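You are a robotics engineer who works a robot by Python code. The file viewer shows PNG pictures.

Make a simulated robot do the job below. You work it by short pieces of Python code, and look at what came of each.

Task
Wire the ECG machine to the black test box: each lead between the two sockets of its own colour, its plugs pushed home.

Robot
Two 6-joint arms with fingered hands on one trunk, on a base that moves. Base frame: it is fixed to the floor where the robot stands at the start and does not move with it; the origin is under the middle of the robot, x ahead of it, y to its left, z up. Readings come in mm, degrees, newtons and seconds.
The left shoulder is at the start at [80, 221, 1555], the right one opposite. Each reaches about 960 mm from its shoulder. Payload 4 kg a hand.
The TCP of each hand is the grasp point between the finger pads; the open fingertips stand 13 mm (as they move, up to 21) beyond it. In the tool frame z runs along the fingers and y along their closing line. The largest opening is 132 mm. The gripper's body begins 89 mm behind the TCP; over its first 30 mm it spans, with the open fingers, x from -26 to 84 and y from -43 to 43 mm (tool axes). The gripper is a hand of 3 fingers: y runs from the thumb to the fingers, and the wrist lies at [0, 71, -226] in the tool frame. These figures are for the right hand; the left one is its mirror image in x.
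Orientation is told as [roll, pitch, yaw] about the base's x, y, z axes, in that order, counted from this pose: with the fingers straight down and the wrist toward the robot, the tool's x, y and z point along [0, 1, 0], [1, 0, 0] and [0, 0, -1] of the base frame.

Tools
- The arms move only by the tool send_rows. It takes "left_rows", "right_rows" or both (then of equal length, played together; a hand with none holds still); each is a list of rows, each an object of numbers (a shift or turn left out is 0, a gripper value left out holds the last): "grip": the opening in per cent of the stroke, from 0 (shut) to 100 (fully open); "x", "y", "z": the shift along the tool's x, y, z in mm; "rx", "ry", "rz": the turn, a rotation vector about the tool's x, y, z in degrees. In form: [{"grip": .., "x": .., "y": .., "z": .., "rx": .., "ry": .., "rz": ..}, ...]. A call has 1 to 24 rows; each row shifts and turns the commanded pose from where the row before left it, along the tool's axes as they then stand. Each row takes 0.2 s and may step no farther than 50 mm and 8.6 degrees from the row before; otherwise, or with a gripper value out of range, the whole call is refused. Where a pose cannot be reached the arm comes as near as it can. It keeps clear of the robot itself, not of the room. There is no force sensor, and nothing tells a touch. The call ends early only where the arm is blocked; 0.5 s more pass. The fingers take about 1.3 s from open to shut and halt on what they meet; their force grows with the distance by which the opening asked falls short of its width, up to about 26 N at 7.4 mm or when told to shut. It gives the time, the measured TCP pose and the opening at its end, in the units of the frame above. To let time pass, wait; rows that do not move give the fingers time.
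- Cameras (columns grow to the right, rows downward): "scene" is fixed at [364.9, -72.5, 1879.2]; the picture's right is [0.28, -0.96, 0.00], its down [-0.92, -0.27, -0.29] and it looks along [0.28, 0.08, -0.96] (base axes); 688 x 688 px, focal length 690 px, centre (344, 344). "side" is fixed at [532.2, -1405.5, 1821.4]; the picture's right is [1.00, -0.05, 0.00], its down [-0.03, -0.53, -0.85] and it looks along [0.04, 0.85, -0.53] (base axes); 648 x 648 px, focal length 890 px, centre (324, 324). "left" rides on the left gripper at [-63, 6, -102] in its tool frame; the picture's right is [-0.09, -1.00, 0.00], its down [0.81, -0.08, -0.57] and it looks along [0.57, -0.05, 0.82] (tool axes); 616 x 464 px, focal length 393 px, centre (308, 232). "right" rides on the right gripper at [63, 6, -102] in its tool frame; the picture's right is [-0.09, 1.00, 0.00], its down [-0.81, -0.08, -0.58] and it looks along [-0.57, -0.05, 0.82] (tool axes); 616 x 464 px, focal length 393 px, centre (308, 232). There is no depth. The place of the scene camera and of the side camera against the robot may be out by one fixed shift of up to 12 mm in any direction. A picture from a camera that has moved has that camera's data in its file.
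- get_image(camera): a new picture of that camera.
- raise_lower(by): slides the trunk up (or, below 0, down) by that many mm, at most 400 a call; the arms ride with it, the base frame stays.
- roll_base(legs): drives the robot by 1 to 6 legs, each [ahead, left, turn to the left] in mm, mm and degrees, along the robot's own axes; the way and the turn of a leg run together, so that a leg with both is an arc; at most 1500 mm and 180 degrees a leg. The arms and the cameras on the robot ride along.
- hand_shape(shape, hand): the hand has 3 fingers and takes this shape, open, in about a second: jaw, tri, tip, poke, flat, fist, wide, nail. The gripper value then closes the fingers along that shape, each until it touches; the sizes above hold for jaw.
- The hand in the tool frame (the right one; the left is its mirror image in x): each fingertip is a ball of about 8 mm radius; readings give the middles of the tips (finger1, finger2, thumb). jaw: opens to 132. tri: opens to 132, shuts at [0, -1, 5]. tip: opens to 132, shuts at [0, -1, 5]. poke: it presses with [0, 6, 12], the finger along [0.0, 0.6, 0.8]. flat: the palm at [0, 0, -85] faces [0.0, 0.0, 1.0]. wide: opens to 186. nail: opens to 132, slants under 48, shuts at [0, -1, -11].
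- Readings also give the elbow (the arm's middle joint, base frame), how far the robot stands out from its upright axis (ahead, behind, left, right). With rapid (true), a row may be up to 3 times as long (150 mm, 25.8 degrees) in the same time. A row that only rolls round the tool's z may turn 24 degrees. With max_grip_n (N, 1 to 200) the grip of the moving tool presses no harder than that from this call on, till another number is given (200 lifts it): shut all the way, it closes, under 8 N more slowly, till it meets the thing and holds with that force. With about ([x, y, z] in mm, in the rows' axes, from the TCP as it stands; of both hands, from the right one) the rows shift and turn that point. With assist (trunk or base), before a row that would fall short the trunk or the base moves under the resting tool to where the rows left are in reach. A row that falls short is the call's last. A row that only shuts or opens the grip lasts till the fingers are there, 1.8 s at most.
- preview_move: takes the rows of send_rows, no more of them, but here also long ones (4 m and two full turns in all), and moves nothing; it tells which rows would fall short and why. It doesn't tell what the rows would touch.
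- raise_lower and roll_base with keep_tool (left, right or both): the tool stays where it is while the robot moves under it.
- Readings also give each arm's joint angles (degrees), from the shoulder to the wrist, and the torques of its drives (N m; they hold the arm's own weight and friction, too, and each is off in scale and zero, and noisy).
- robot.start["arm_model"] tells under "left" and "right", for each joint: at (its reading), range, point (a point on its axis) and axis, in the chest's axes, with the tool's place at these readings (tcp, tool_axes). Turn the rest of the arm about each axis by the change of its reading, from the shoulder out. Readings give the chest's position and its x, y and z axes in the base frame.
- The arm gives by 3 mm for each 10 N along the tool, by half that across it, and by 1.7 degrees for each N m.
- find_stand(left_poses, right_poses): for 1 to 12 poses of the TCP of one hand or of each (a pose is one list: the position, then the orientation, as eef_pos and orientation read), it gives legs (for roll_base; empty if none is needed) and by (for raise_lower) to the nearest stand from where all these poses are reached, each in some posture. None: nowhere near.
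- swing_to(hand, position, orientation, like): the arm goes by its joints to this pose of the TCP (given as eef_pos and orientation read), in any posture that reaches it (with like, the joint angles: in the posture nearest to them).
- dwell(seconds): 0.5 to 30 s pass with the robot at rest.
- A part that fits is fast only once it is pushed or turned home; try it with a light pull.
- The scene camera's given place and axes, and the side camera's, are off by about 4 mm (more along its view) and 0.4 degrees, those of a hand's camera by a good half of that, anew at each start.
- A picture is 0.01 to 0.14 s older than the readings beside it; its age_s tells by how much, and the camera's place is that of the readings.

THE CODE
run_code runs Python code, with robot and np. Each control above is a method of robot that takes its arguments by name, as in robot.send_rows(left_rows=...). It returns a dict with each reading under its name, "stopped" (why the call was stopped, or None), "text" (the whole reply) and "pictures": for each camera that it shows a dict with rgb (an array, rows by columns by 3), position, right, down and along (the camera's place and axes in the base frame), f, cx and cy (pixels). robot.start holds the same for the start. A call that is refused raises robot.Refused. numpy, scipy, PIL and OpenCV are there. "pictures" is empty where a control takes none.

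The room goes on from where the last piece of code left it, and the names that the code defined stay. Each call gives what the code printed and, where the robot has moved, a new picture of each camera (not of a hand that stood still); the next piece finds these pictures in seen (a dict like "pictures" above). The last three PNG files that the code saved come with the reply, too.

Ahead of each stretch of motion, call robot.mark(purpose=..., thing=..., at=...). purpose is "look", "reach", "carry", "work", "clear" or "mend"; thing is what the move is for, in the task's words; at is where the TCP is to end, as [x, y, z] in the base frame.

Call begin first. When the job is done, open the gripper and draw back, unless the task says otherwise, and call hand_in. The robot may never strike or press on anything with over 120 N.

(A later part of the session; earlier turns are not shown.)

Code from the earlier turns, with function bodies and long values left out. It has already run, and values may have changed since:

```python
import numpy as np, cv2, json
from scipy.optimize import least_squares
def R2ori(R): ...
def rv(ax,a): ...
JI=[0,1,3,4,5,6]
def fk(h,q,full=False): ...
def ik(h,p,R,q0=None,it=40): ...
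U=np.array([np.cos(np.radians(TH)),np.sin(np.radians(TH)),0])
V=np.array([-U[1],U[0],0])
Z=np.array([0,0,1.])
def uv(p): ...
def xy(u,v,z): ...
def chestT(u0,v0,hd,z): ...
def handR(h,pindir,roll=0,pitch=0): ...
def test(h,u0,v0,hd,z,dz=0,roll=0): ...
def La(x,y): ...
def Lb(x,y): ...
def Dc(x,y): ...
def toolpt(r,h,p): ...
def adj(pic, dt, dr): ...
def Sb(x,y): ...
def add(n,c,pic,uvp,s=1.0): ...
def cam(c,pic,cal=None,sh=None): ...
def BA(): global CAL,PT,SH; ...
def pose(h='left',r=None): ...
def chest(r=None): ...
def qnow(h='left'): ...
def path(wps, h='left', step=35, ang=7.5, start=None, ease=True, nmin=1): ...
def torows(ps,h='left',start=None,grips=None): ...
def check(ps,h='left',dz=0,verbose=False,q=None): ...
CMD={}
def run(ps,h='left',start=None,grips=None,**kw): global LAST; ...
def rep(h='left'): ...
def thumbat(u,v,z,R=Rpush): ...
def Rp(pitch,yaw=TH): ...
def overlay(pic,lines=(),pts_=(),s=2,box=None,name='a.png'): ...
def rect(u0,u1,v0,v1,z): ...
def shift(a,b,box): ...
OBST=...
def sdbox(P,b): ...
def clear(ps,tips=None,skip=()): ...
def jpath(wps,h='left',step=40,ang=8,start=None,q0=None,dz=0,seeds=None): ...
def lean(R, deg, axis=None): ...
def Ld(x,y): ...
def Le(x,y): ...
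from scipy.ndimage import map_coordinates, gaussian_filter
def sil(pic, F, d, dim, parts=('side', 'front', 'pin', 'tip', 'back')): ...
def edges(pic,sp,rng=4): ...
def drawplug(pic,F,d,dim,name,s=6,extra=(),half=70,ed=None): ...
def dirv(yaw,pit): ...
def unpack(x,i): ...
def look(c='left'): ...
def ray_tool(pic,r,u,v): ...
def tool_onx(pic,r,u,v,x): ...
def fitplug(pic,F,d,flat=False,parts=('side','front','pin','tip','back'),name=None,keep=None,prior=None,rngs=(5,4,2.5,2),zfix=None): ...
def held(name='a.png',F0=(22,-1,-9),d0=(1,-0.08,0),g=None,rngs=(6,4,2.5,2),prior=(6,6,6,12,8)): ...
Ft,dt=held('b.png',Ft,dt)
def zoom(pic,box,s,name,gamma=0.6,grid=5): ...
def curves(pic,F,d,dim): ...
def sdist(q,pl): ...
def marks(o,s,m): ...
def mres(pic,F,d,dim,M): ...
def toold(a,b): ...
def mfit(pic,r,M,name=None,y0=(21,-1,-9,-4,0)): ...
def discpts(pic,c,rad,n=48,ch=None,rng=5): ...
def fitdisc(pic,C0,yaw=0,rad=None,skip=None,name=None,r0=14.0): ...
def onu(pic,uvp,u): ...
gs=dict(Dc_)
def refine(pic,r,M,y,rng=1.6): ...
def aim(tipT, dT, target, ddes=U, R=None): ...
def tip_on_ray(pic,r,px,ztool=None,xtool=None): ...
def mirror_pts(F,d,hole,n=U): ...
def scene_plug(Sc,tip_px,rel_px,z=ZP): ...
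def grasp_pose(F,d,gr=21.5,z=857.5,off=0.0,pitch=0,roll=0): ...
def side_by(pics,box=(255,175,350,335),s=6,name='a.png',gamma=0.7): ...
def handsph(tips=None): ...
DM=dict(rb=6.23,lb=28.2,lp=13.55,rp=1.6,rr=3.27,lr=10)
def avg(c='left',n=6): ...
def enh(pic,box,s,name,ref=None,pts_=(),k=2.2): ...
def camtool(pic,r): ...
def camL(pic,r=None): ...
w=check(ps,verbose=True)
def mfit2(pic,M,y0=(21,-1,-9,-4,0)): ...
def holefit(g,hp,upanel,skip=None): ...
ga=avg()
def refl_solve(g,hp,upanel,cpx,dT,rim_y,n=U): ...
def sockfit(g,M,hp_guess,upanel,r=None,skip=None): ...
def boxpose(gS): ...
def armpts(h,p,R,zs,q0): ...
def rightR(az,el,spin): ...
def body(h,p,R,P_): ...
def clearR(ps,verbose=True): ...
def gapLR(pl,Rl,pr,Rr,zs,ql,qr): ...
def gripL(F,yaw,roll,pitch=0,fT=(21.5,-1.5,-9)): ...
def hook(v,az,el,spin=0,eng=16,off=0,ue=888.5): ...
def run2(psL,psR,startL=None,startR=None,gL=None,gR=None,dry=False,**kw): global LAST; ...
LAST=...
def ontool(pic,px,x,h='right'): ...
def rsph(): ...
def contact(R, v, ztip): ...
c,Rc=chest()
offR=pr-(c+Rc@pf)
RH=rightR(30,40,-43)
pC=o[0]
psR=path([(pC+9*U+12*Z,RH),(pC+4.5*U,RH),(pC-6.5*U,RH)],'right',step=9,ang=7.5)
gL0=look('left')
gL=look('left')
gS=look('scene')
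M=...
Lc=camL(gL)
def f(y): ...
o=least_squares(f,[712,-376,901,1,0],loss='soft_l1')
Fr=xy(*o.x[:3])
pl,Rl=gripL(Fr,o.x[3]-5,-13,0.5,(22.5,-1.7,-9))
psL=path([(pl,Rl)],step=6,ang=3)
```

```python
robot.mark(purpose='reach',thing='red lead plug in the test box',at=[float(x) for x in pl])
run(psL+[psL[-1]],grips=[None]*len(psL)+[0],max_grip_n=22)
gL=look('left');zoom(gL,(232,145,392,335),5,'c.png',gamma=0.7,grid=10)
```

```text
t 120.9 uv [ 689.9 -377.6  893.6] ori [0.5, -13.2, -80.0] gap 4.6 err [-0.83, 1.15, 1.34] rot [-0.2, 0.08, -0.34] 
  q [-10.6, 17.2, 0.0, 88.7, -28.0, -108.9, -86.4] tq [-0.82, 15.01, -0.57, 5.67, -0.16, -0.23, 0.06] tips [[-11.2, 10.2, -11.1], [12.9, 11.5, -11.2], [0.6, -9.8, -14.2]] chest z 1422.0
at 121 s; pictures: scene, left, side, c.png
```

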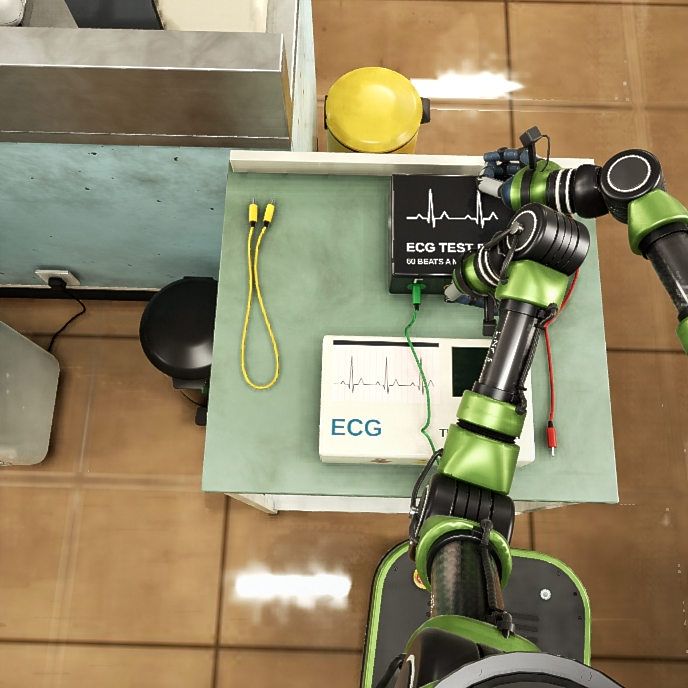

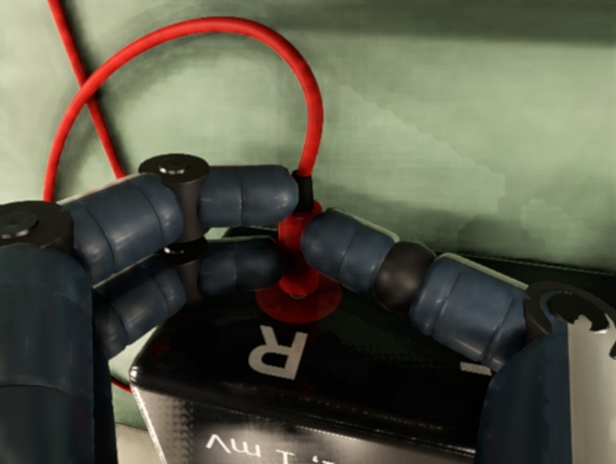

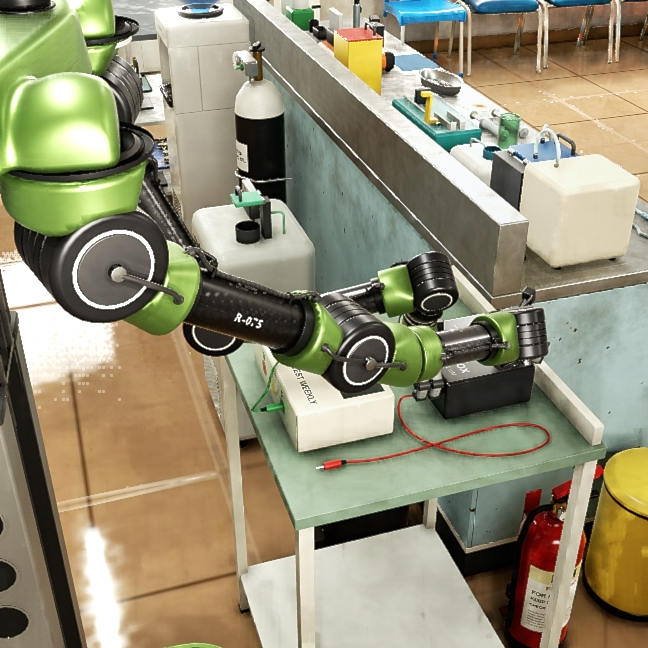

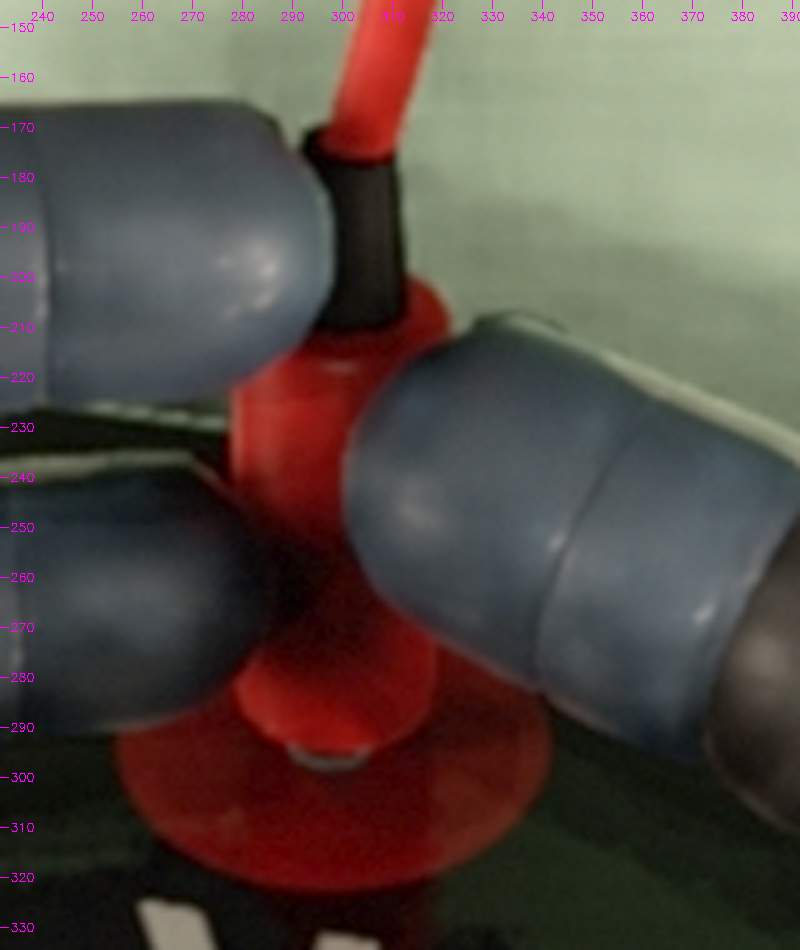

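```python
pl0,Rl0=CMD['left'];pr0,Rr0=CMD['right']
ks=[0.15,0.4,0.65,0.88,1.0]
psL=[(pl0+k*17*U-min(1,2*k)*1.5*Z+k*0.5*V,Rl0) for k in ks]
psR=[(pr0-k*5.5*U-k*1.0*Z,Rr0) for k in ks]
robot.mark(purpose='work',thing='red lead plug, pushed home in the test box',at=[float(x) for x in pl0+4.5*U])
run2(psL,psR,CMD['left'],CMD['right'])
gL=look('left');zoom(gL,(232,145,392,335),5,'c.png',gamma=0.7,grid=10);boxpose(look('scene'))
```

```text
t 122.6 uv [ 693.2 -377.8  892.3] ori [-0.1, -13.2, -80.1] gap 5.3 err [-14.48, 0.39, 1.54] rot [-0.2, -0.54, -0.24] 
  q [-10.3, 18.7, 0.0, 85.9, -27.8, -108.4, -86.5] tq [2.42, 29.63, -0.5, 8.82, -1.59, 7.86, 3.3] tips [[-11.2, 10.2, -11.1], [12.9, 11.5, -11.2], [0.5, -7.8, -15.2]] chest z 1422.4
t 122.6 uv [ 892.1 -374.2  948.9] ori [50.8, -1.1, -44.4] gap 0.0 err [2.59, -0.89, 4.5] rot [0.06, 0.81, -0.42] 
  q [-22.0, 47.5, 0.0, 31.3, 62.0, -60.1, 30.9] tq [-3.91, 8.5, 0.73, 1.87, 0.78, -3.78, 1.3] tips [[11.4, 2.5, 2.6], [-11.8, 6.5, 5.4], [-0.7, 3.2, -1.1]] chest z 1422.4
box moved u,v,turn [49.   2.2  0.9] res 0.29
at 124 s; pictures: scene, right, left, side, c.png
```

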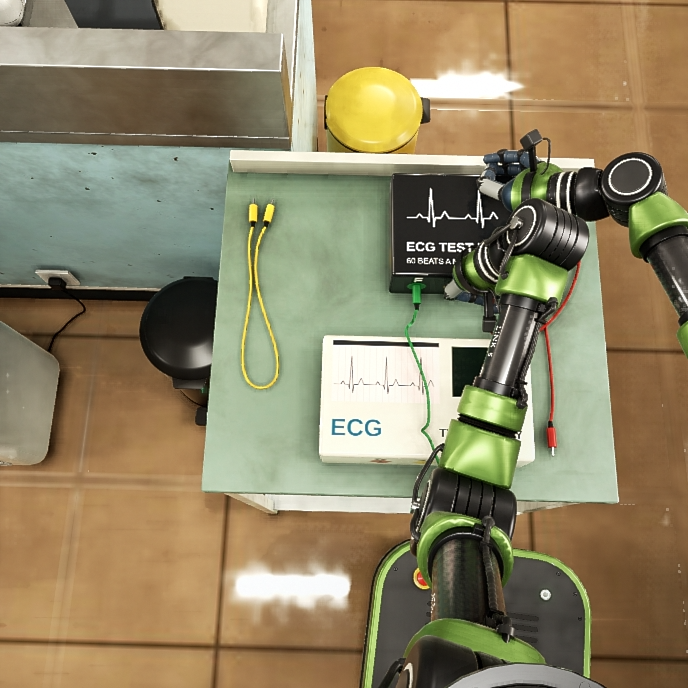

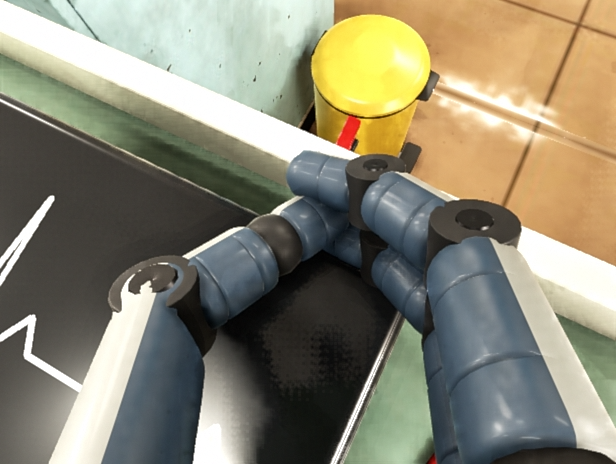

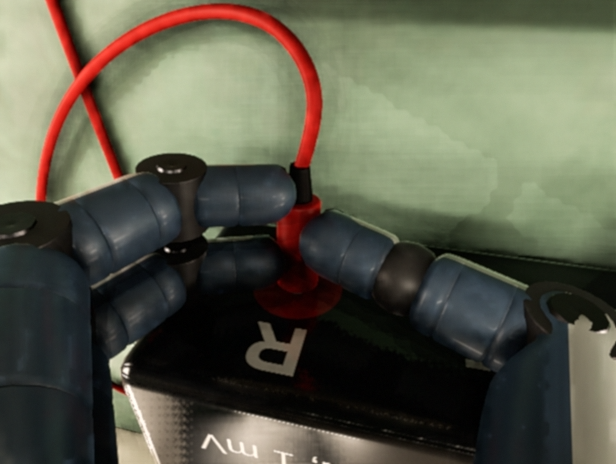

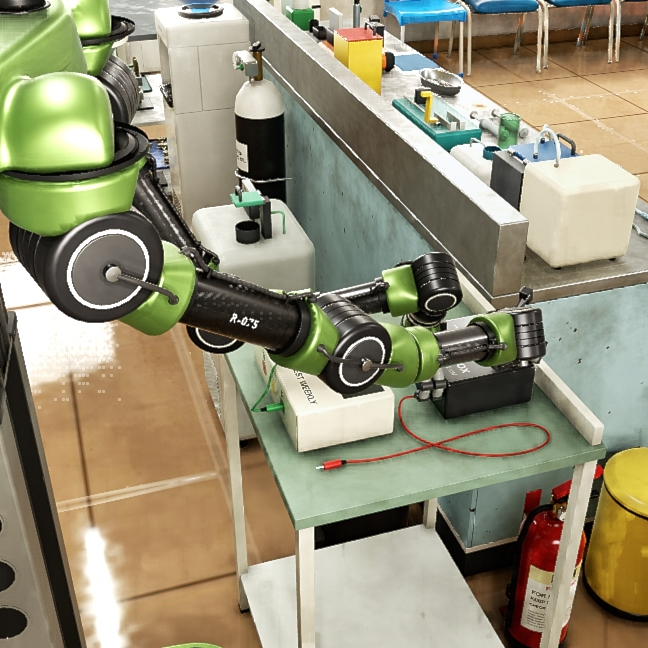

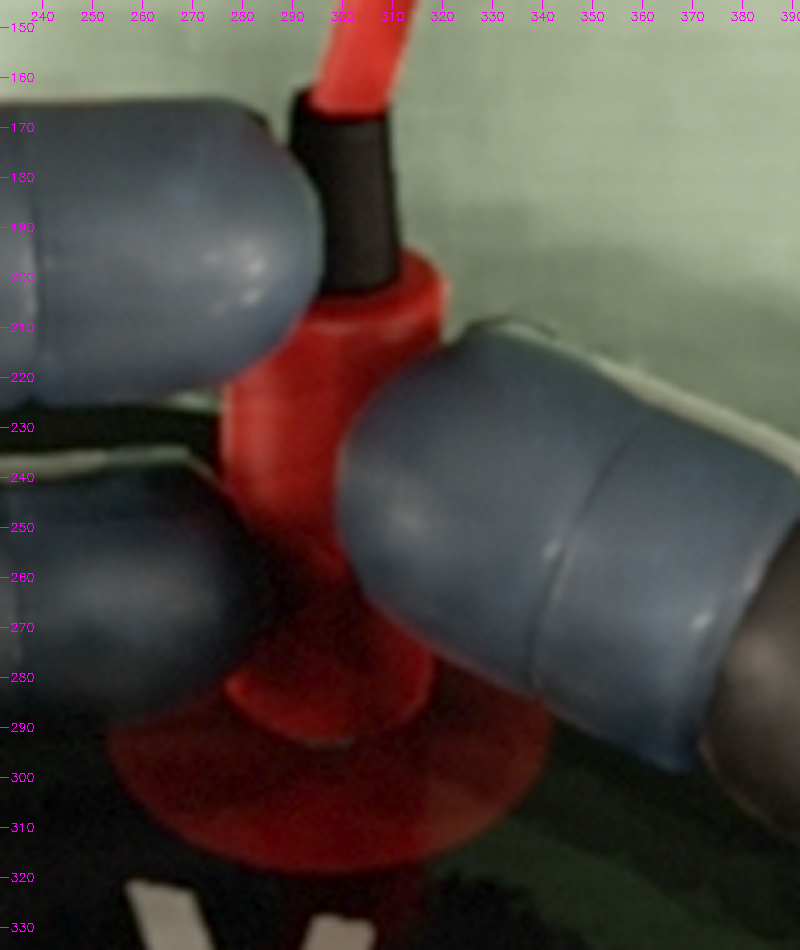

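```python
q=qnow('left');pp,RR,ps_,axs=fk('left',q,True)
print('joint pts in tool',np.round((ps_-pp)@RR,1));print('axes in tool',np.round(axs@RR,2))
tq=np.mean([np.array(robot.get_image(camera='left')['left_joint torques']) for _ in range(5)],0);print(tq)
dt=tq[JI]-np.array([-0.82,15.01,-0.57,5.67,-0.16,-0.23,0.06])[JI]
J=np.vstack([np.cross(axs,(pp-ps_)/1000).T,axs.T])
w=np.linalg.solve(J.T,dt);print('wrench on the world, tool axes',np.round(RR.T@w[:3],1),np.round(RR.T@w[3:],2))
for pt in ([0,0,-7],[12,35,-30],[0,-45,-45]):
    P_=pp+RR@np.array(pt);Jv=np.cross(axs,(P_-ps_)/1000);F_,res,_,_=np.linalg.lstsq(Jv,dt,rcond=None);print(pt,uv(Rc@F_),np.round(Jv@F_-dt,2).tolist())
ga=avg('left',8);enh(ga,(235,255,355,335),8,'a.png',ref=(255,285,340,320))
zoom(dict(rgb=ga['rgb'].astype(np.uint8)),(60,200,616,464),2,'b.png',gamma=0.5,grid=20)
gs=avg('scene',6);zoom(dict(rgb=gs['rgb'].astype(np.uint8)),(380,150,560,345),6,'c.png',gamma=0.6,grid=10)
```

```text
joint pts in tool [[-488.    63.1 -633.4]
 [-487.7   39.6 -532.5]
 [-333.5   -7.5 -191.8]
 [-220.3   13.2 -178.1]
 [  -0.    70.7 -225.7]
 [  -0.    25.7 -172. ]]
axes in tool [[-0.   0.2 -1. ]
 [-0.2  0.9  0.2]
 [-0.2  0.9  0.2]
 [-0.9 -0.2  0.2]
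 [-0.1  0.8  0.6]
 [ 0.   0.6 -0.8]]
Traceback (most recent call last):
  File "code93", line 3, in <module>
    tq=np.mean([np.array(robot.get_image(camera='left')['left_joint torques']) for _ in range(5)],0);print(tq)
                         ~~~~~~~~~~~~~~~~~~~~~~~~~~~~~~^^^^^^^^^^^^^^^^^^^^^^
KeyError: 'left_joint torques'
at 126 s; pictures: none, as the robot has not moved
```

```python
tq=np.array(LAST['left_joint torques'])
dt=tq[JI]-np.array([-0.82,15.01,-0.57,5.67,-0.16,-0.23,0.06])[JI]
J=np.vstack([np.cross(axs,(pp-ps_)/1000).T,axs.T])
w=np.linalg.solve(J.T,dt);print('wrench on the world, tool axes',np.round(RR.T@w[:3],1),np.round(RR.T@w[3:],2).tolist())
for pt in ([0,0,-7],[12,35,-30],[0,-45,-45]):
    P_=pp+RR@np.array(pt);Jv=np.cross(axs,(P_-ps_)/1000);F_,res,_,_=np.linalg.lstsq(Jv,dt,rcond=None);print(pt,uv(Rc@F_),np.round(Jv@F_-dt,2).tolist())
ga=avg('left',8);enh(ga,(235,255,355,335),8,'a.png',ref=(255,285,340,320))
zoom(dict(rgb=ga['rgb'].astype(np.uint8)),(60,200,616,464),2,'b.png',gamma=0.5,grid=20)
gs=avg('scene',6);zoom(dict(rgb=gs['rgb'].astype(np.uint8)),(380,150,560,345),6,'c.png',gamma=0.6,grid=10)
```

```text
wrench on the world, tool axes [39.  -2.5  9.8] [0.05, -0.51, -0.03]
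[0, 0, -7] [ 38.2  -2.8 -10.3] [0.0, -0.09, 0.13, 0.03, 0.07, 0.08]
[12, 35, -30] [40.8 -5.8 -9.9] [0.05, 0.4, -0.56, 0.14, -1.06, 0.73]
[0, -45, -45] [39.3  1.5 -7.9] [0.11, 0.06, -0.03, 0.25, 0.18, -2.17]
at 132 s; pictures: a.png, b.png, c.png
```

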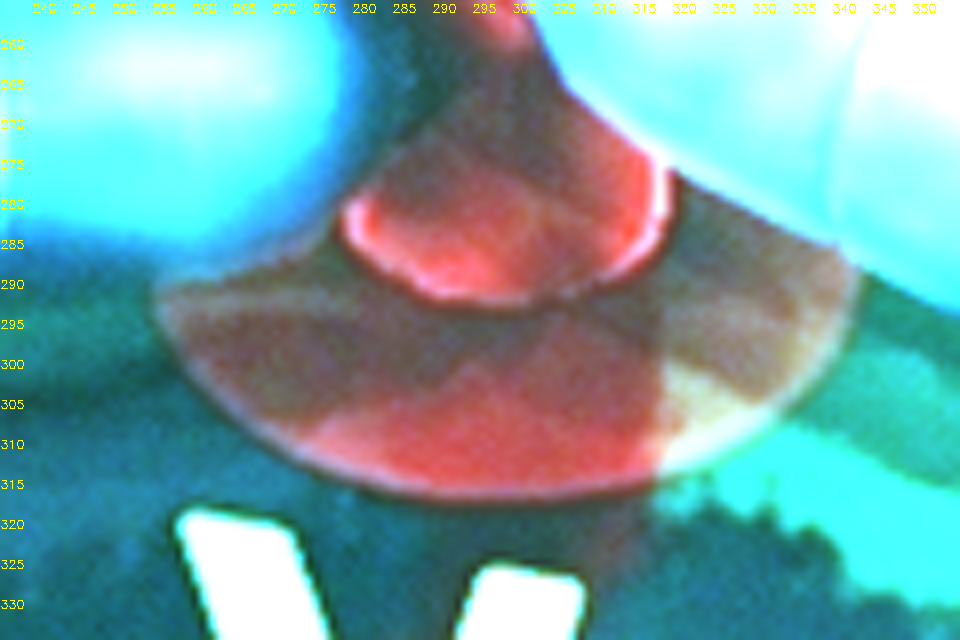

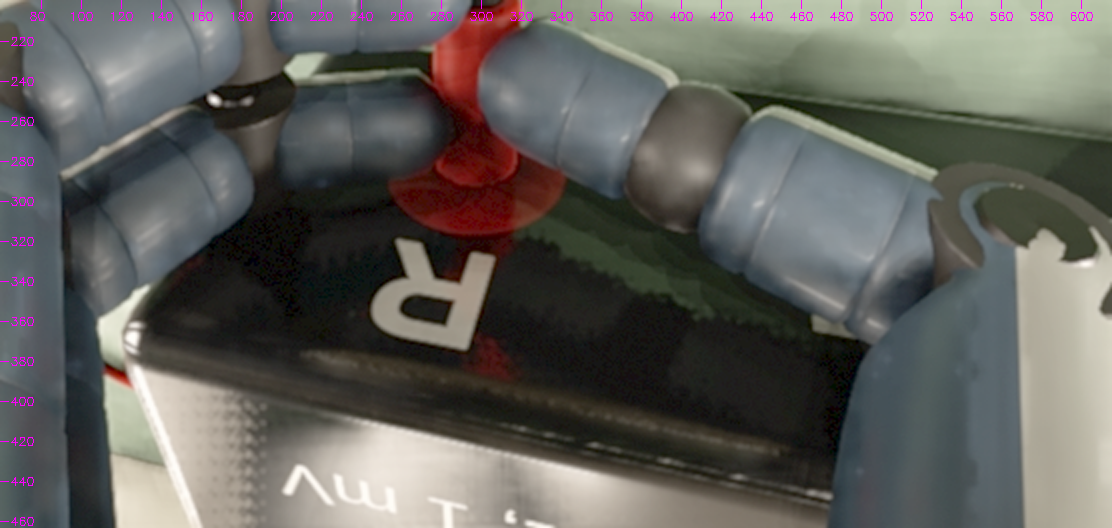

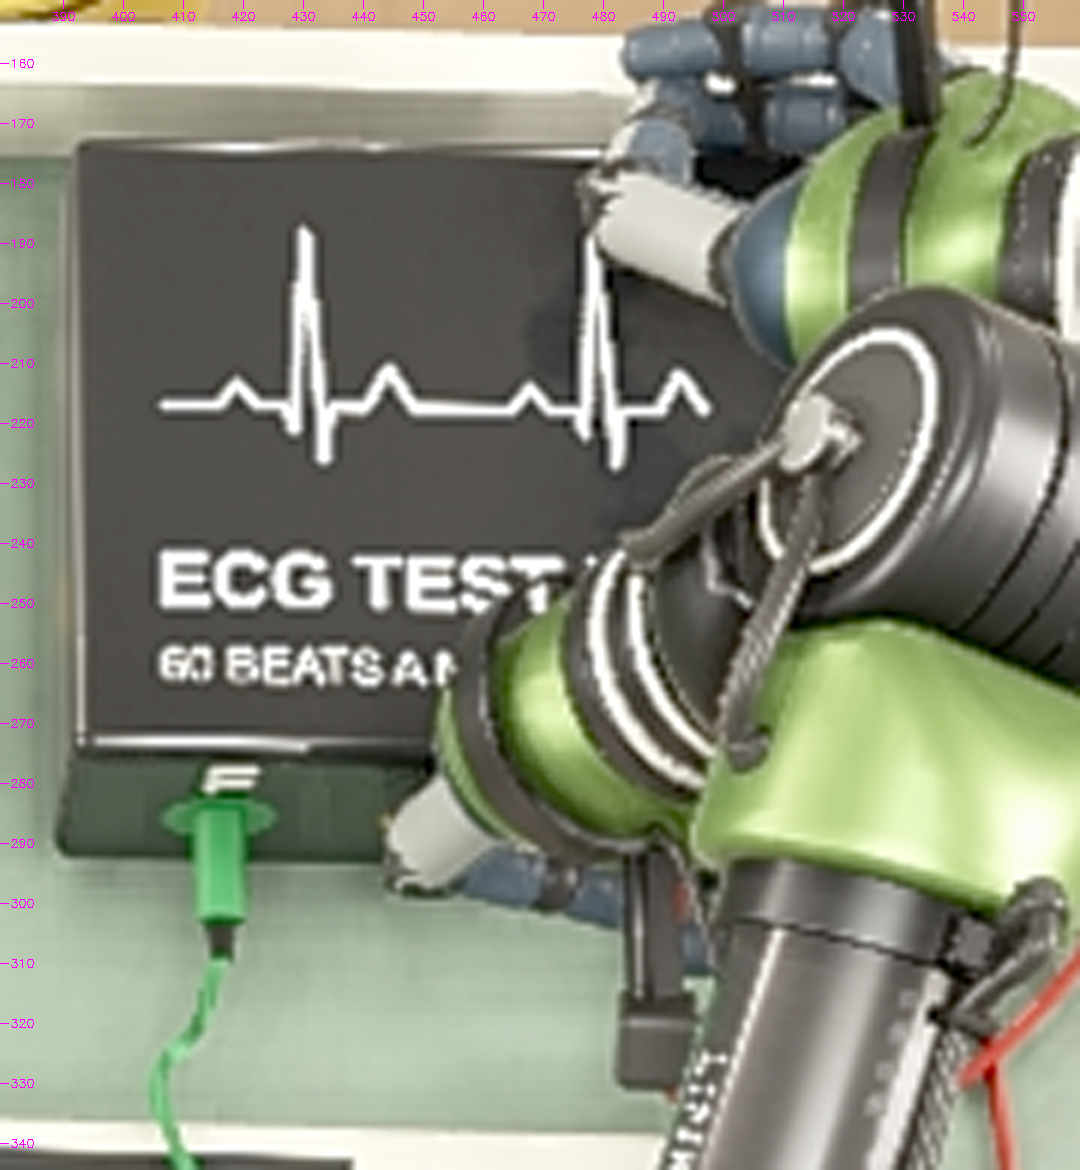

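```python
def rimgap(g,x0=294,x1=302,y0=280,y1=330):
    im=g['rgb'][y0:y1,x0:x1].astype(float).mean(1);r=gaussian_filter(im[:,0]-0.5*im[:,1]-0.5*im[:,2],0.6);gr=-np.gradient(r)
    pk=[i for i in range(1,len(gr)-1) if gr[i]>gr[i-1] and gr[i]>=gr[i+1] and gr[i]>2.0]
    return [(round(y0+i+0.5*(gr[i-1]-gr[i+1])/(gr[i-1]-2*gr[i]+gr[i+1]),1),round(gr[i],1)) for i in pk]
print(rimgap(gL),rimgap(ga))
for i in range(3):
    r_=robot.get_image(camera='left');print(r_.get('t'),rimgap(r_['pictures']['left']))
print(r_.keys())
zoom(r_['pictures']['left'],(232,145,392,335),5,'c.png',gamma=0.7,grid=10)
```

```text
[(np.float64(292.5), np.float64(8.8)), (np.float64(319.0), np.float64(10.9))] [(np.float64(292.5), np.float64(7.1)), (np.float64(316.9), np.float64(10.2))]
None [(np.float64(292.3), np.float64(6.5)), (np.float64(315.4), np.float64(9.7))]
None [(np.float64(292.4), np.float64(6.5)), (np.float64(315.2), np.float64(9.7))]
None [(np.float64(292.3), np.float64(6.6)), (np.float64(315.1), np.float64(10.2))]
dict_keys(['stopped', 'text', 'taken', 'pictures'])
at 134 s; pictures: c.png
```

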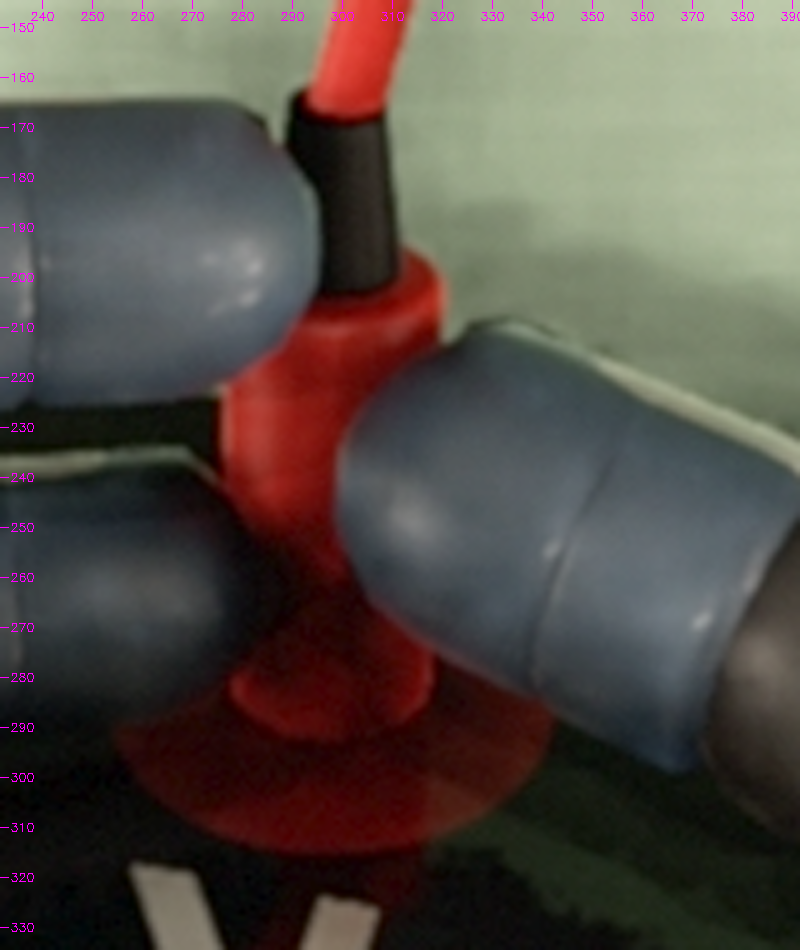

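```python
pl0,Rl0=CMD['left']
psL=[(pl0+1.5*Z+0.5*U+0.4*V,Rl0),(pl0+3.2*Z+1.0*U+0.8*V,Rl0)]
run(psL,start=CMD['left'])
TQ0=np.array([-0.82,15.01,-0.57,5.67,-0.16,-0.23,0.06])
def wrench(tq0=None):
    tq0=TQ0 if tq0 is None else tq0
    q=qnow('left');pp,RR,ps_,axs=fk('left',q,True);c,Rc=chest()
    dt=(np.array(LAST['left_joint torques'])-tq0)[JI];J=np.vstack([np.cross(axs,(pp-ps_)/1000).T,axs.T]);w=np.linalg.solve(J.T,dt)
    print('force uvz',uv(Rc@w[:3]),'moment about TCP, tool axes',np.round(RR.T@w[3:],2).tolist())
wrench()
for i in range(3):
    g=look('left');print(rimgap(g))
zoom(g,(232,145,392,335),5,'c.png',gamma=0.7,grid=10)
```

```text
t 137.1 uv [ 698.2 -378.   891.8] ori [-0.1, -13.2, -80.1] gap 5.3 err [-10.56, -0.55, -2.16] rot [-0.2, -0.54, -0.24] 
  q [-10.2, 19.0, 0.0, 85.7, -27.8, -108.3, -86.6] tq [2.36, 29.15, -0.78, 8.76, -1.75, 6.23, 2.62] tips [[-11.7, 10.6, -10.7], [12.9, 11.5, -11.2], [0.5, -7.8, -15.2]] chest z 1421.9
force uvz [35.6 -2.3 -5.5] moment about TCP, tool axes [0.39, -1.43, -0.31]
[(np.float64(291.7), np.float64(2.6)), (np.float64(310.5), np.float64(7.0))]
[(np.float64(291.6), np.float64(2.8)), (np.float64(310.6), np.float64(8.1))]
[(np.float64(291.5), np.float64(2.1)), (np.float64(310.5), np.float64(8.2))]
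at 138 s; pictures: scene, side, c.png
```

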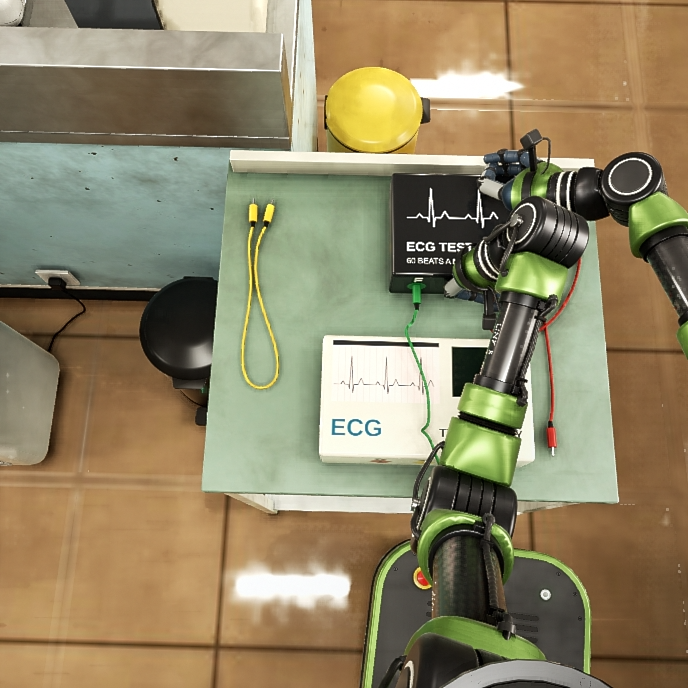

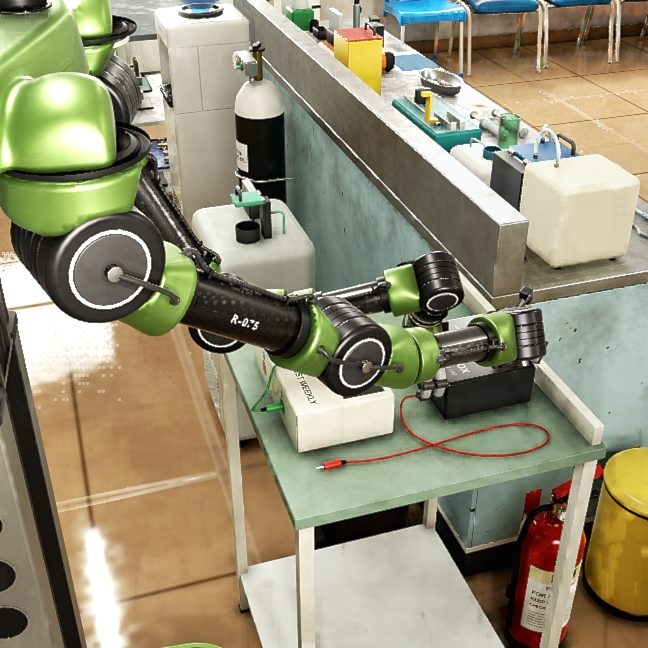

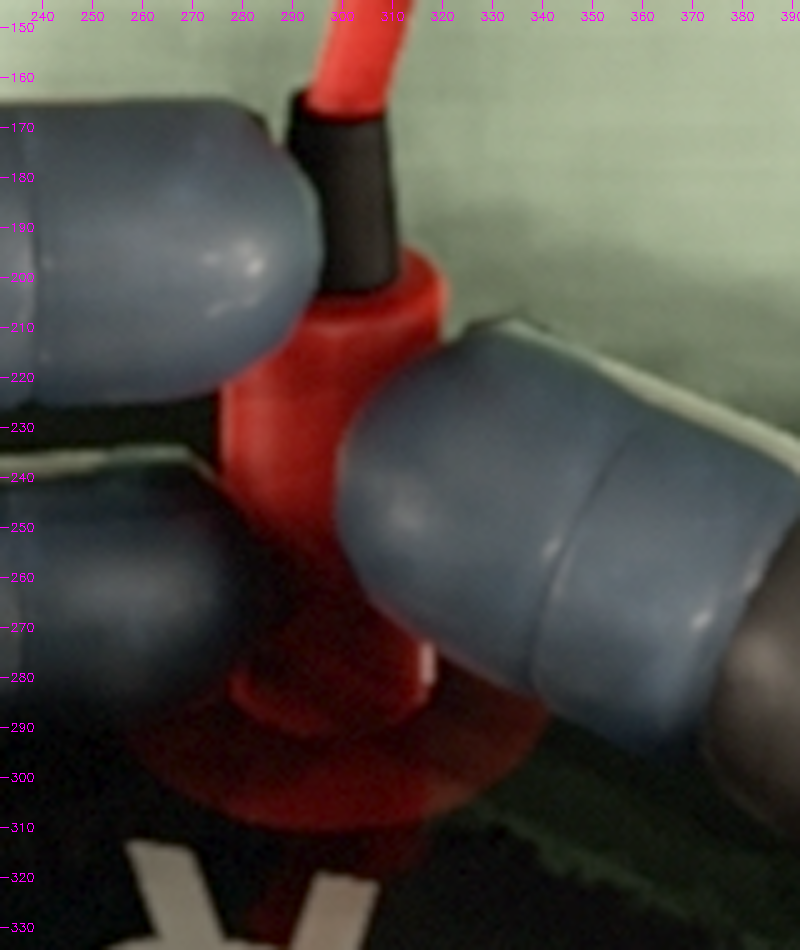

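```python
ga=avg('left',8);enh(ga,(235,255,355,335),8,'a.png',ref=(262,278,335,318));print(rimgap(ga))
Lc=camL(ga)
C_=onu(Lc,(298,310.5),718.5)-13.91*Z;print('disc centre',uv(C_))
for g_ in (0,0.5,1,2,4.3):
    cv=curves(Lc,C_-g_*U,U,DM);print(g_,'rim y %.1f'%cv['front'][:,1].max(),'gap px %.1f'%(310.5-cv['front'][:,1].max()))
s=handsph();p,R=pose();Pw=p+s[:,:3]@R.T;k=(Pw[:,2]<941+s[:,3]);print('foremost hand point u',((Pw@U+s[:,3])[k]).max())
boxpose(look('scene'))
```

```text
[(np.float64(291.5), np.float64(2.9)), (np.float64(310.2), np.float64(8.0))]
disc centre [ 718.5 -373.4  898.6]
0 rim y 291.9 gap px 18.6
0.5 rim y 290.6 gap px 19.9
1 rim y 289.4 gap px 21.1
2 rim y 286.8 gap px 23.7
4.3 rim y 280.9 gap px 29.6
foremost hand point u 719.6205319246635
box moved u,v,turn [49.2  2.1  0.9] res 0.32
at 143 s; pictures: a.png
```

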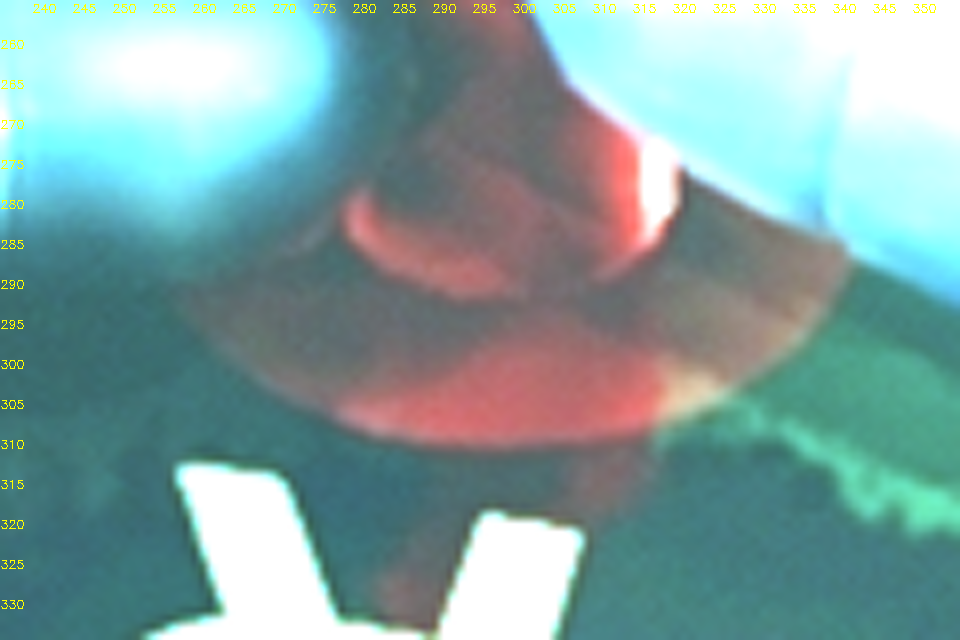

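```python
pl0,Rl0=CMD['left'];pr0,Rr0=CMD['right']
ks=[0.3,0.65,0.88,1.0]
psL=[(pl0-k*14.5*U-k*2.0*Z-k*0.5*V,Rl0) for k in ks]
psR=[(pr0+k*5.5*U+k*1.0*Z,Rr0) for k in ks]
robot.mark(purpose='work',thing='red lead plug, light pull to check it',at=[float(x) for x in psL[-1][0]])
run2(psL,psR,CMD['left'],CMD['right'])
wrench()
g=look('left');print(rimgap(g));zoom(g,(232,145,392,335),5,'c.png',gamma=0.7,grid=10);gS=look('scene');boxpose(gS)
zoom(gS,(235,185,295,245),14,'a.png',gamma=0.8,grid=5)
```

```text
t 144.2 uv [ 697.1 -377.7  893.3] ori [0.6, -13.2, -79.9] gap 4.6 err [2.88, 0.23, 1.34] rot [-0.2, 0.2, -0.44] 
  q [-10.3, 18.0, 0.0, 87.5, -27.9, -108.3, -86.2] tq [-1.63, 11.65, -0.63, 4.72, 0.1, -1.7, -0.61] tips [[-12.7, 9.0, -11.0], [12.0, 11.5, -10.1], [-0.4, -9.8, -14.1]] chest z 1422.9
t 144.2 uv [ 896.3 -374.4  947.2] ori [50.0, -1.0, -44.7] gap 0.0 err [1.26, -1.15, 1.8] rot [-0.11, 0.01, -0.15] 
  q [-22.0, 48.0, 0.0, 30.9, 61.5, -60.1, 31.8] tq [-2.65, 14.31, 0.4, 4.57, 0.84, -1.16, 0.32] tips [[11.4, 2.5, 2.6], [-12.0, 3.3, 5.3], [0.0, 3.4, -1.5]] chest z 1422.9
force uvz [-7.5  0.3  0.7] moment about TCP, tool axes [0.09, 0.13, 0.1]
[(np.float64(291.3), np.float64(3.5)), (np.float64(309.0), np.float64(7.8))]
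box moved u,v,turn [49.2  2.1  0.9] res 0.31
at 145 s; pictures: scene, right, side, c.png, a.png
```

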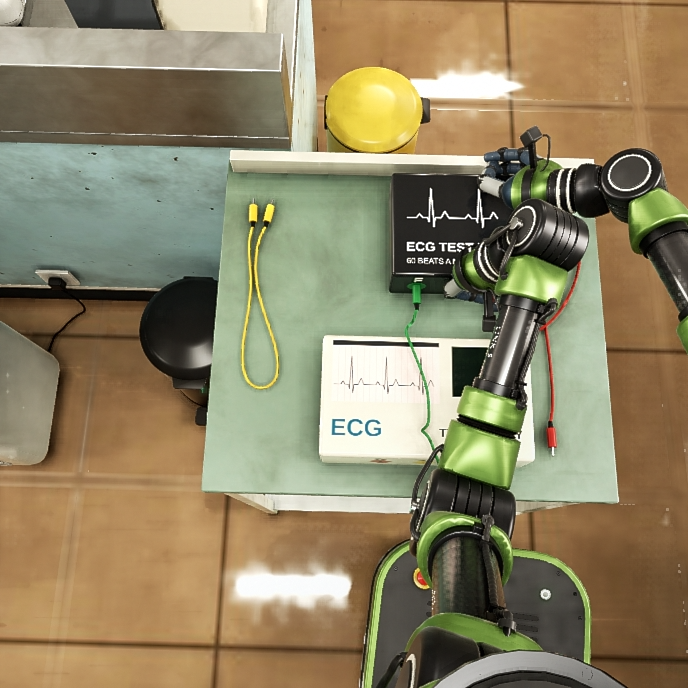

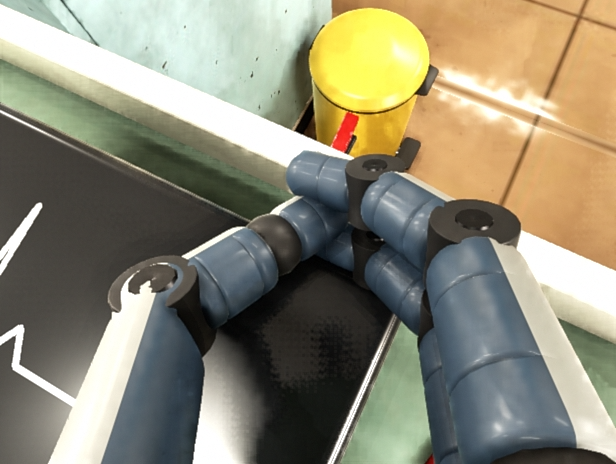

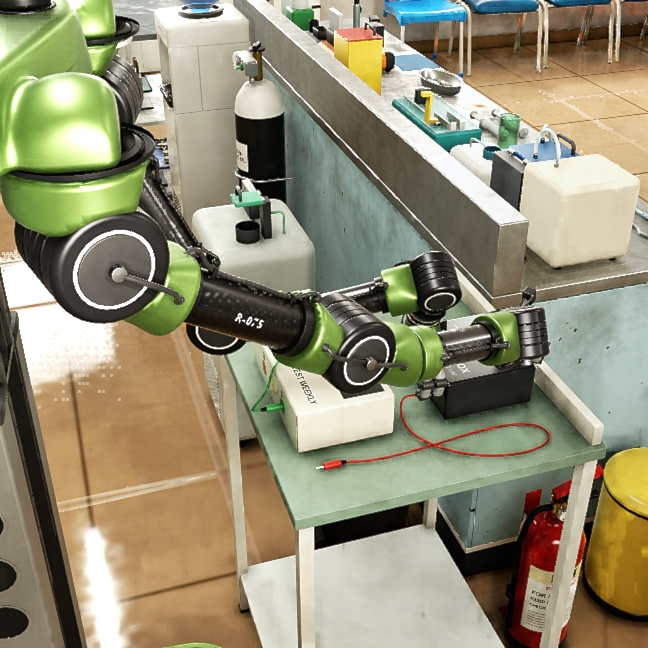

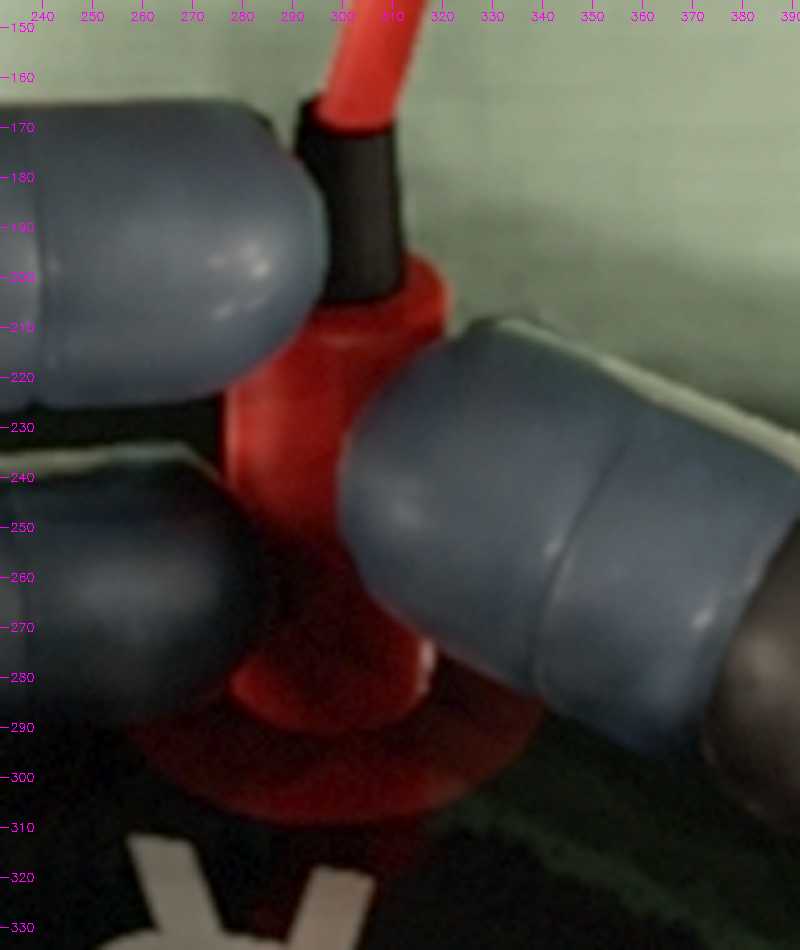

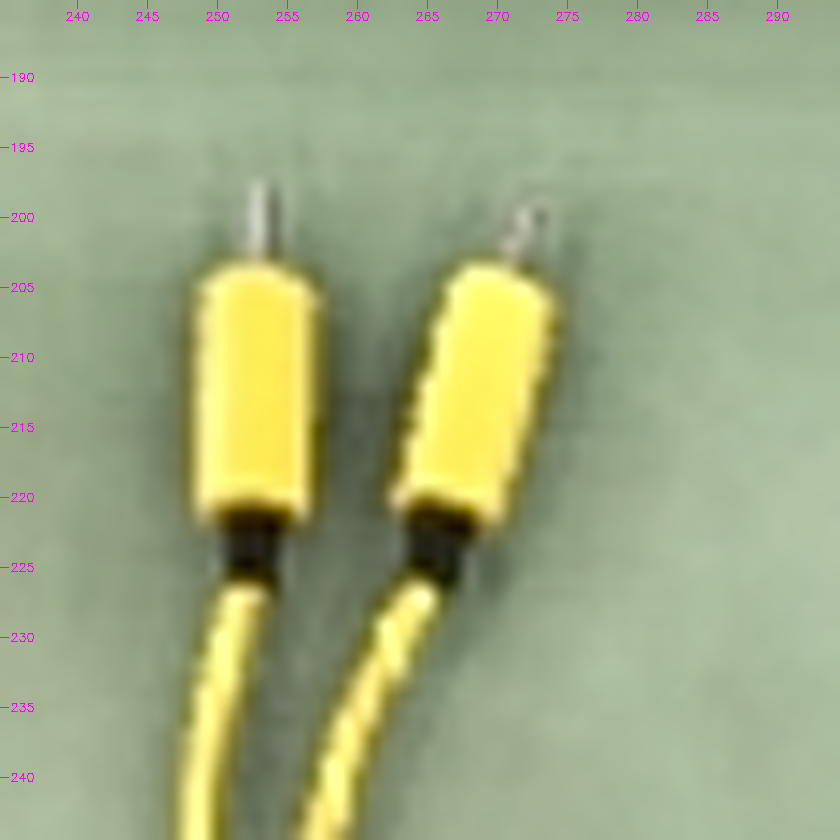

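```python
Sc=cam('scene',gS)
Fy1,dy1=scene_plug(Sc,(253.0,197.3),(252.0,226.2));Fy2,dy2=scene_plug(Sc,(272.3,198.8),(264.9,226.2))
c,Rc=chest()
plY,RlY=gripL(xy(718,-321.5,900.7),-4,-13,0,(22,-1.7,-9))
OBST['box']=(716,888.5,-415,-226,860,941)
for vt in (-330,-315):
 for az in (22,26,30):
  for el in (30,35,40):
   for spin in (-45,-55):
    R=rightR(az,el,spin);o=contact(R,vt,935)
    g,ql,ml,e1,qr,mr,e2=gapLR(plY,RlY,o[0]-offR-3*U,R,c[2],qnow('left'),np.array([-22,44,38,60,-60,30.]))
    if e2<0.5 and g>12: print(vt,az,el,spin,'tip u %.1f'%o[1],'cp',o[2],'n',np.round(o[3],2).tolist(),'at',o[4].round(),'gap %.0f mR %.0f mL %.0f'%(g,mr,ml),qr.round())
```

```text
scene plug: front [858.8  -7.6 867.8] dir 2.2 len 51.1
scene plug: front [858.1 -36.2 867.8] dir -10.3 len 49.6
-330 22 30 -45 tip u 903.8 cp [ 888.5 -357.1  941. ] n [0.66, 0.0, 0.76] at [-12.  24. -20.] gap 20 mR 24 mL 9 [-28.  48.  26.  68. -43.  21.]
-330 26 30 -45 tip u 904.8 cp [ 888.5 -360.4  941. ] n [0.71, 0.0, 0.7] at [-12.  25. -23.] gap 34 mR 12 mL 9 [-27.  54.  14.  79. -45.  10.]
-330 26 30 -55 tip u 899.8 cp [ 888.5 -355.   941. ] n [0.65, 0.0, 0.76] at [-12.  23. -17.] gap 27 mR 23 mL 9 [-27.  49.  25.  65. -48.  17.]
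-330 26 35 -45 tip u 900.0 cp [ 888.5 -355.2  941. ] n [0.7, 0.0, 0.71] at [-12.  23. -17.] gap 26 mR 17 mL 9 [-27.  53.  19.  67. -48.  22.]
-330 26 35 -55 tip u 898.0 cp [ 888.5 -322.2  941. ] n [0.19, 0.0, 0.98] at [ 0. -6. -9.] gap 19 mR 18 mL 9 [-28.  53.  20.  58. -51.  21.]
at 145 s; pictures: none, as the robot has not moved
```

```python
pl0,Rl0=CMD['left'];pr0,Rr0=CMD['right']
Rh=handR('left',-6,-4,2)
hovY=(xy(846,-58,916),Rh)
rel=[(pl0+2.5*U+1*Z,Rl0),(pl0+1*U+6*Z,Rl0),(pl0-3*U+17*Z,handR('left',-4.7,-13,3))]
mv=path([(xy(688,-372,943),handR('left',-4.7,-14,11)),(xy(725,-290,960),handR('left',-5,-13,12)),(xy(800,-150,955),handR('left',-6,-8,8)),hovY],start=rel[-1],step=40,ang=6)
psL=rel+mv;gLs=[14,14,14,14,14,14,14,20,30,45]+[45]*(len(psL)-10)
check(psL);clear(psL,tips=[[-12.4,18.3,-11.1],[11.9,19.1,-9.6],[-0.4,-20,-12.4]])
RH2=rightR(26,35,-45);o=contact(RH2,-334,935);pC2=o[0];print(o[1:])
mr_=path([(pr0+11*U+3*Z,Rr0),(pC2+5*U+3*Z-12*V,RH2),(pC2+2*U,RH2),(pC2-6*U,RH2)],'right',start=CMD['right'],step=11,ang=3)
psR=[CMD['right']]*4+mr_;psR+=[psR[-1]]*(len(psL)-len(psR));print(len(psL),len(psR))
ql=qnow('left');qr=qnow('right')
for (a,A),(b,B),gg in zip(psL,psR,gLs):
    g,ql,ml,e1,qr,mr,e2=gapLR(a,A,b-offR,B,c[2],ql,qr);print(uv(a),gg,uv(b),'gap %.0f mL %.0f e %.1f mR %.0f'%(g,ml,e1,mr),clearR([(b,B)],False)['box'][0])
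run2(psL,psR,CMD['left'],CMD['right'],dry=True)
```

```text
check: rows 15 margin 5.4 max joint step 12.5 err 0.0 end q [  19.3   44.9   45.3  -34.   -77.4 -104.6]
clear {'ecg': (31.4, 0, [-68.0, 6.0, -106.0]), 'box': (0.4, 0, [12.0, 45.0, -29.0]), 'rail': (61.1, 14, [12.0, 19.0, -10.0]), 'table': (31.5, 0, [-0.0, -20.0, -12.0])}
(np.float64(900.0), array([ 888.5, -359.2,  941. ]), array([0.7, 0. , 0.7]), array([-12. ,  22.6, -17.3]), np.float64(28.61966684720111))
15 15
[ 696.7 -377.9  893. ] 14 [ 895.  -373.3  945.4] gap 30 mL 7 e 0.0 mR 29 -6.3
[ 695.2 -377.9  898. ] 14 [ 895.  -373.3  945.4] gap 32 mL 7 e 0.0 mR 29 -6.3
[ 691.2 -377.9  909. ] 14 [ 895.  -373.3  945.4] gap 42 mL 6 e 0.0 mR 29 -6.3
[ 688.9 -377.   923.7] 14 [ 895.  -373.3  945.4] gap 49 mL 5 e 0.0 mR 29 -6.3
[ 688.4 -369.9  945.2] 14 [ 899.6 -373.3  946.6] gap 66 mL 6 e 0.0 mR 25 -1.6
[ 702.7 -336.6  955.4] 14 [ 906.5 -372.2  948.6] gap 66 mL 7 e 0.0 mR 19 5.2
[ 718.9 -302.6  959.6] 14 [ 907.3 -363.   949. ] gap 62 mL 9 e 0.0 mR 20 5.8
[ 735.7 -268.7  959.9] 20 [ 907.6 -353.5  949.1] gap 64 mL 12 e 0.0 mR 18 5.8
[ 753.5 -235.4  959.2] 30 [ 907.8 -344.   949.2] gap 71 mL 14 e 0.0 mR 16 5.7
[ 771.8 -202.2  958. ] 45 [ 907.1 -334.6  948. ] gap 75 mL 17 e 0.0 mR 10 4.2
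[ 789.9 -169.1  956.3] 45 [ 901.6 -329.3  946.2] gap 80 mL 20 e 0.0 mR 16 -1.1
[ 807.4 -135.7  952.9] 45 [ 896.8 -329.3  946.2] gap 98 mL 24 e 0.0 mR 24 -4.7
[ 823.6 -103.5  941.4] 45 [ 896.8 -329.3  946.2] gap 123 mL 28 e 0.0 mR 24 -4.7
[838.7 -73.  924.9] 45 [ 896.8 -329.3  946.2] gap 150 mL 34 e 0.0 mR 24 -4.7
[846. -58. 916.] 45 [ 896.8 -329.3  946.2] gap 164 mL 38 e 0.0 mR 24 -4.7
every row is in reach
left fingertips at the last pose, as now bent (base frame): [[821.0, 146.0, 928.0], [845.0, 149.0, 928.0], [830.0, 167.0, 930.0]]
right fingertips at the last pose, as now bent (base frame): [[956.0, -89.0, 956.0], [949.0, -99.0, 936.0], [950.0, -98.0, 949.0]]
at 147 s; pictures: scene, side
```

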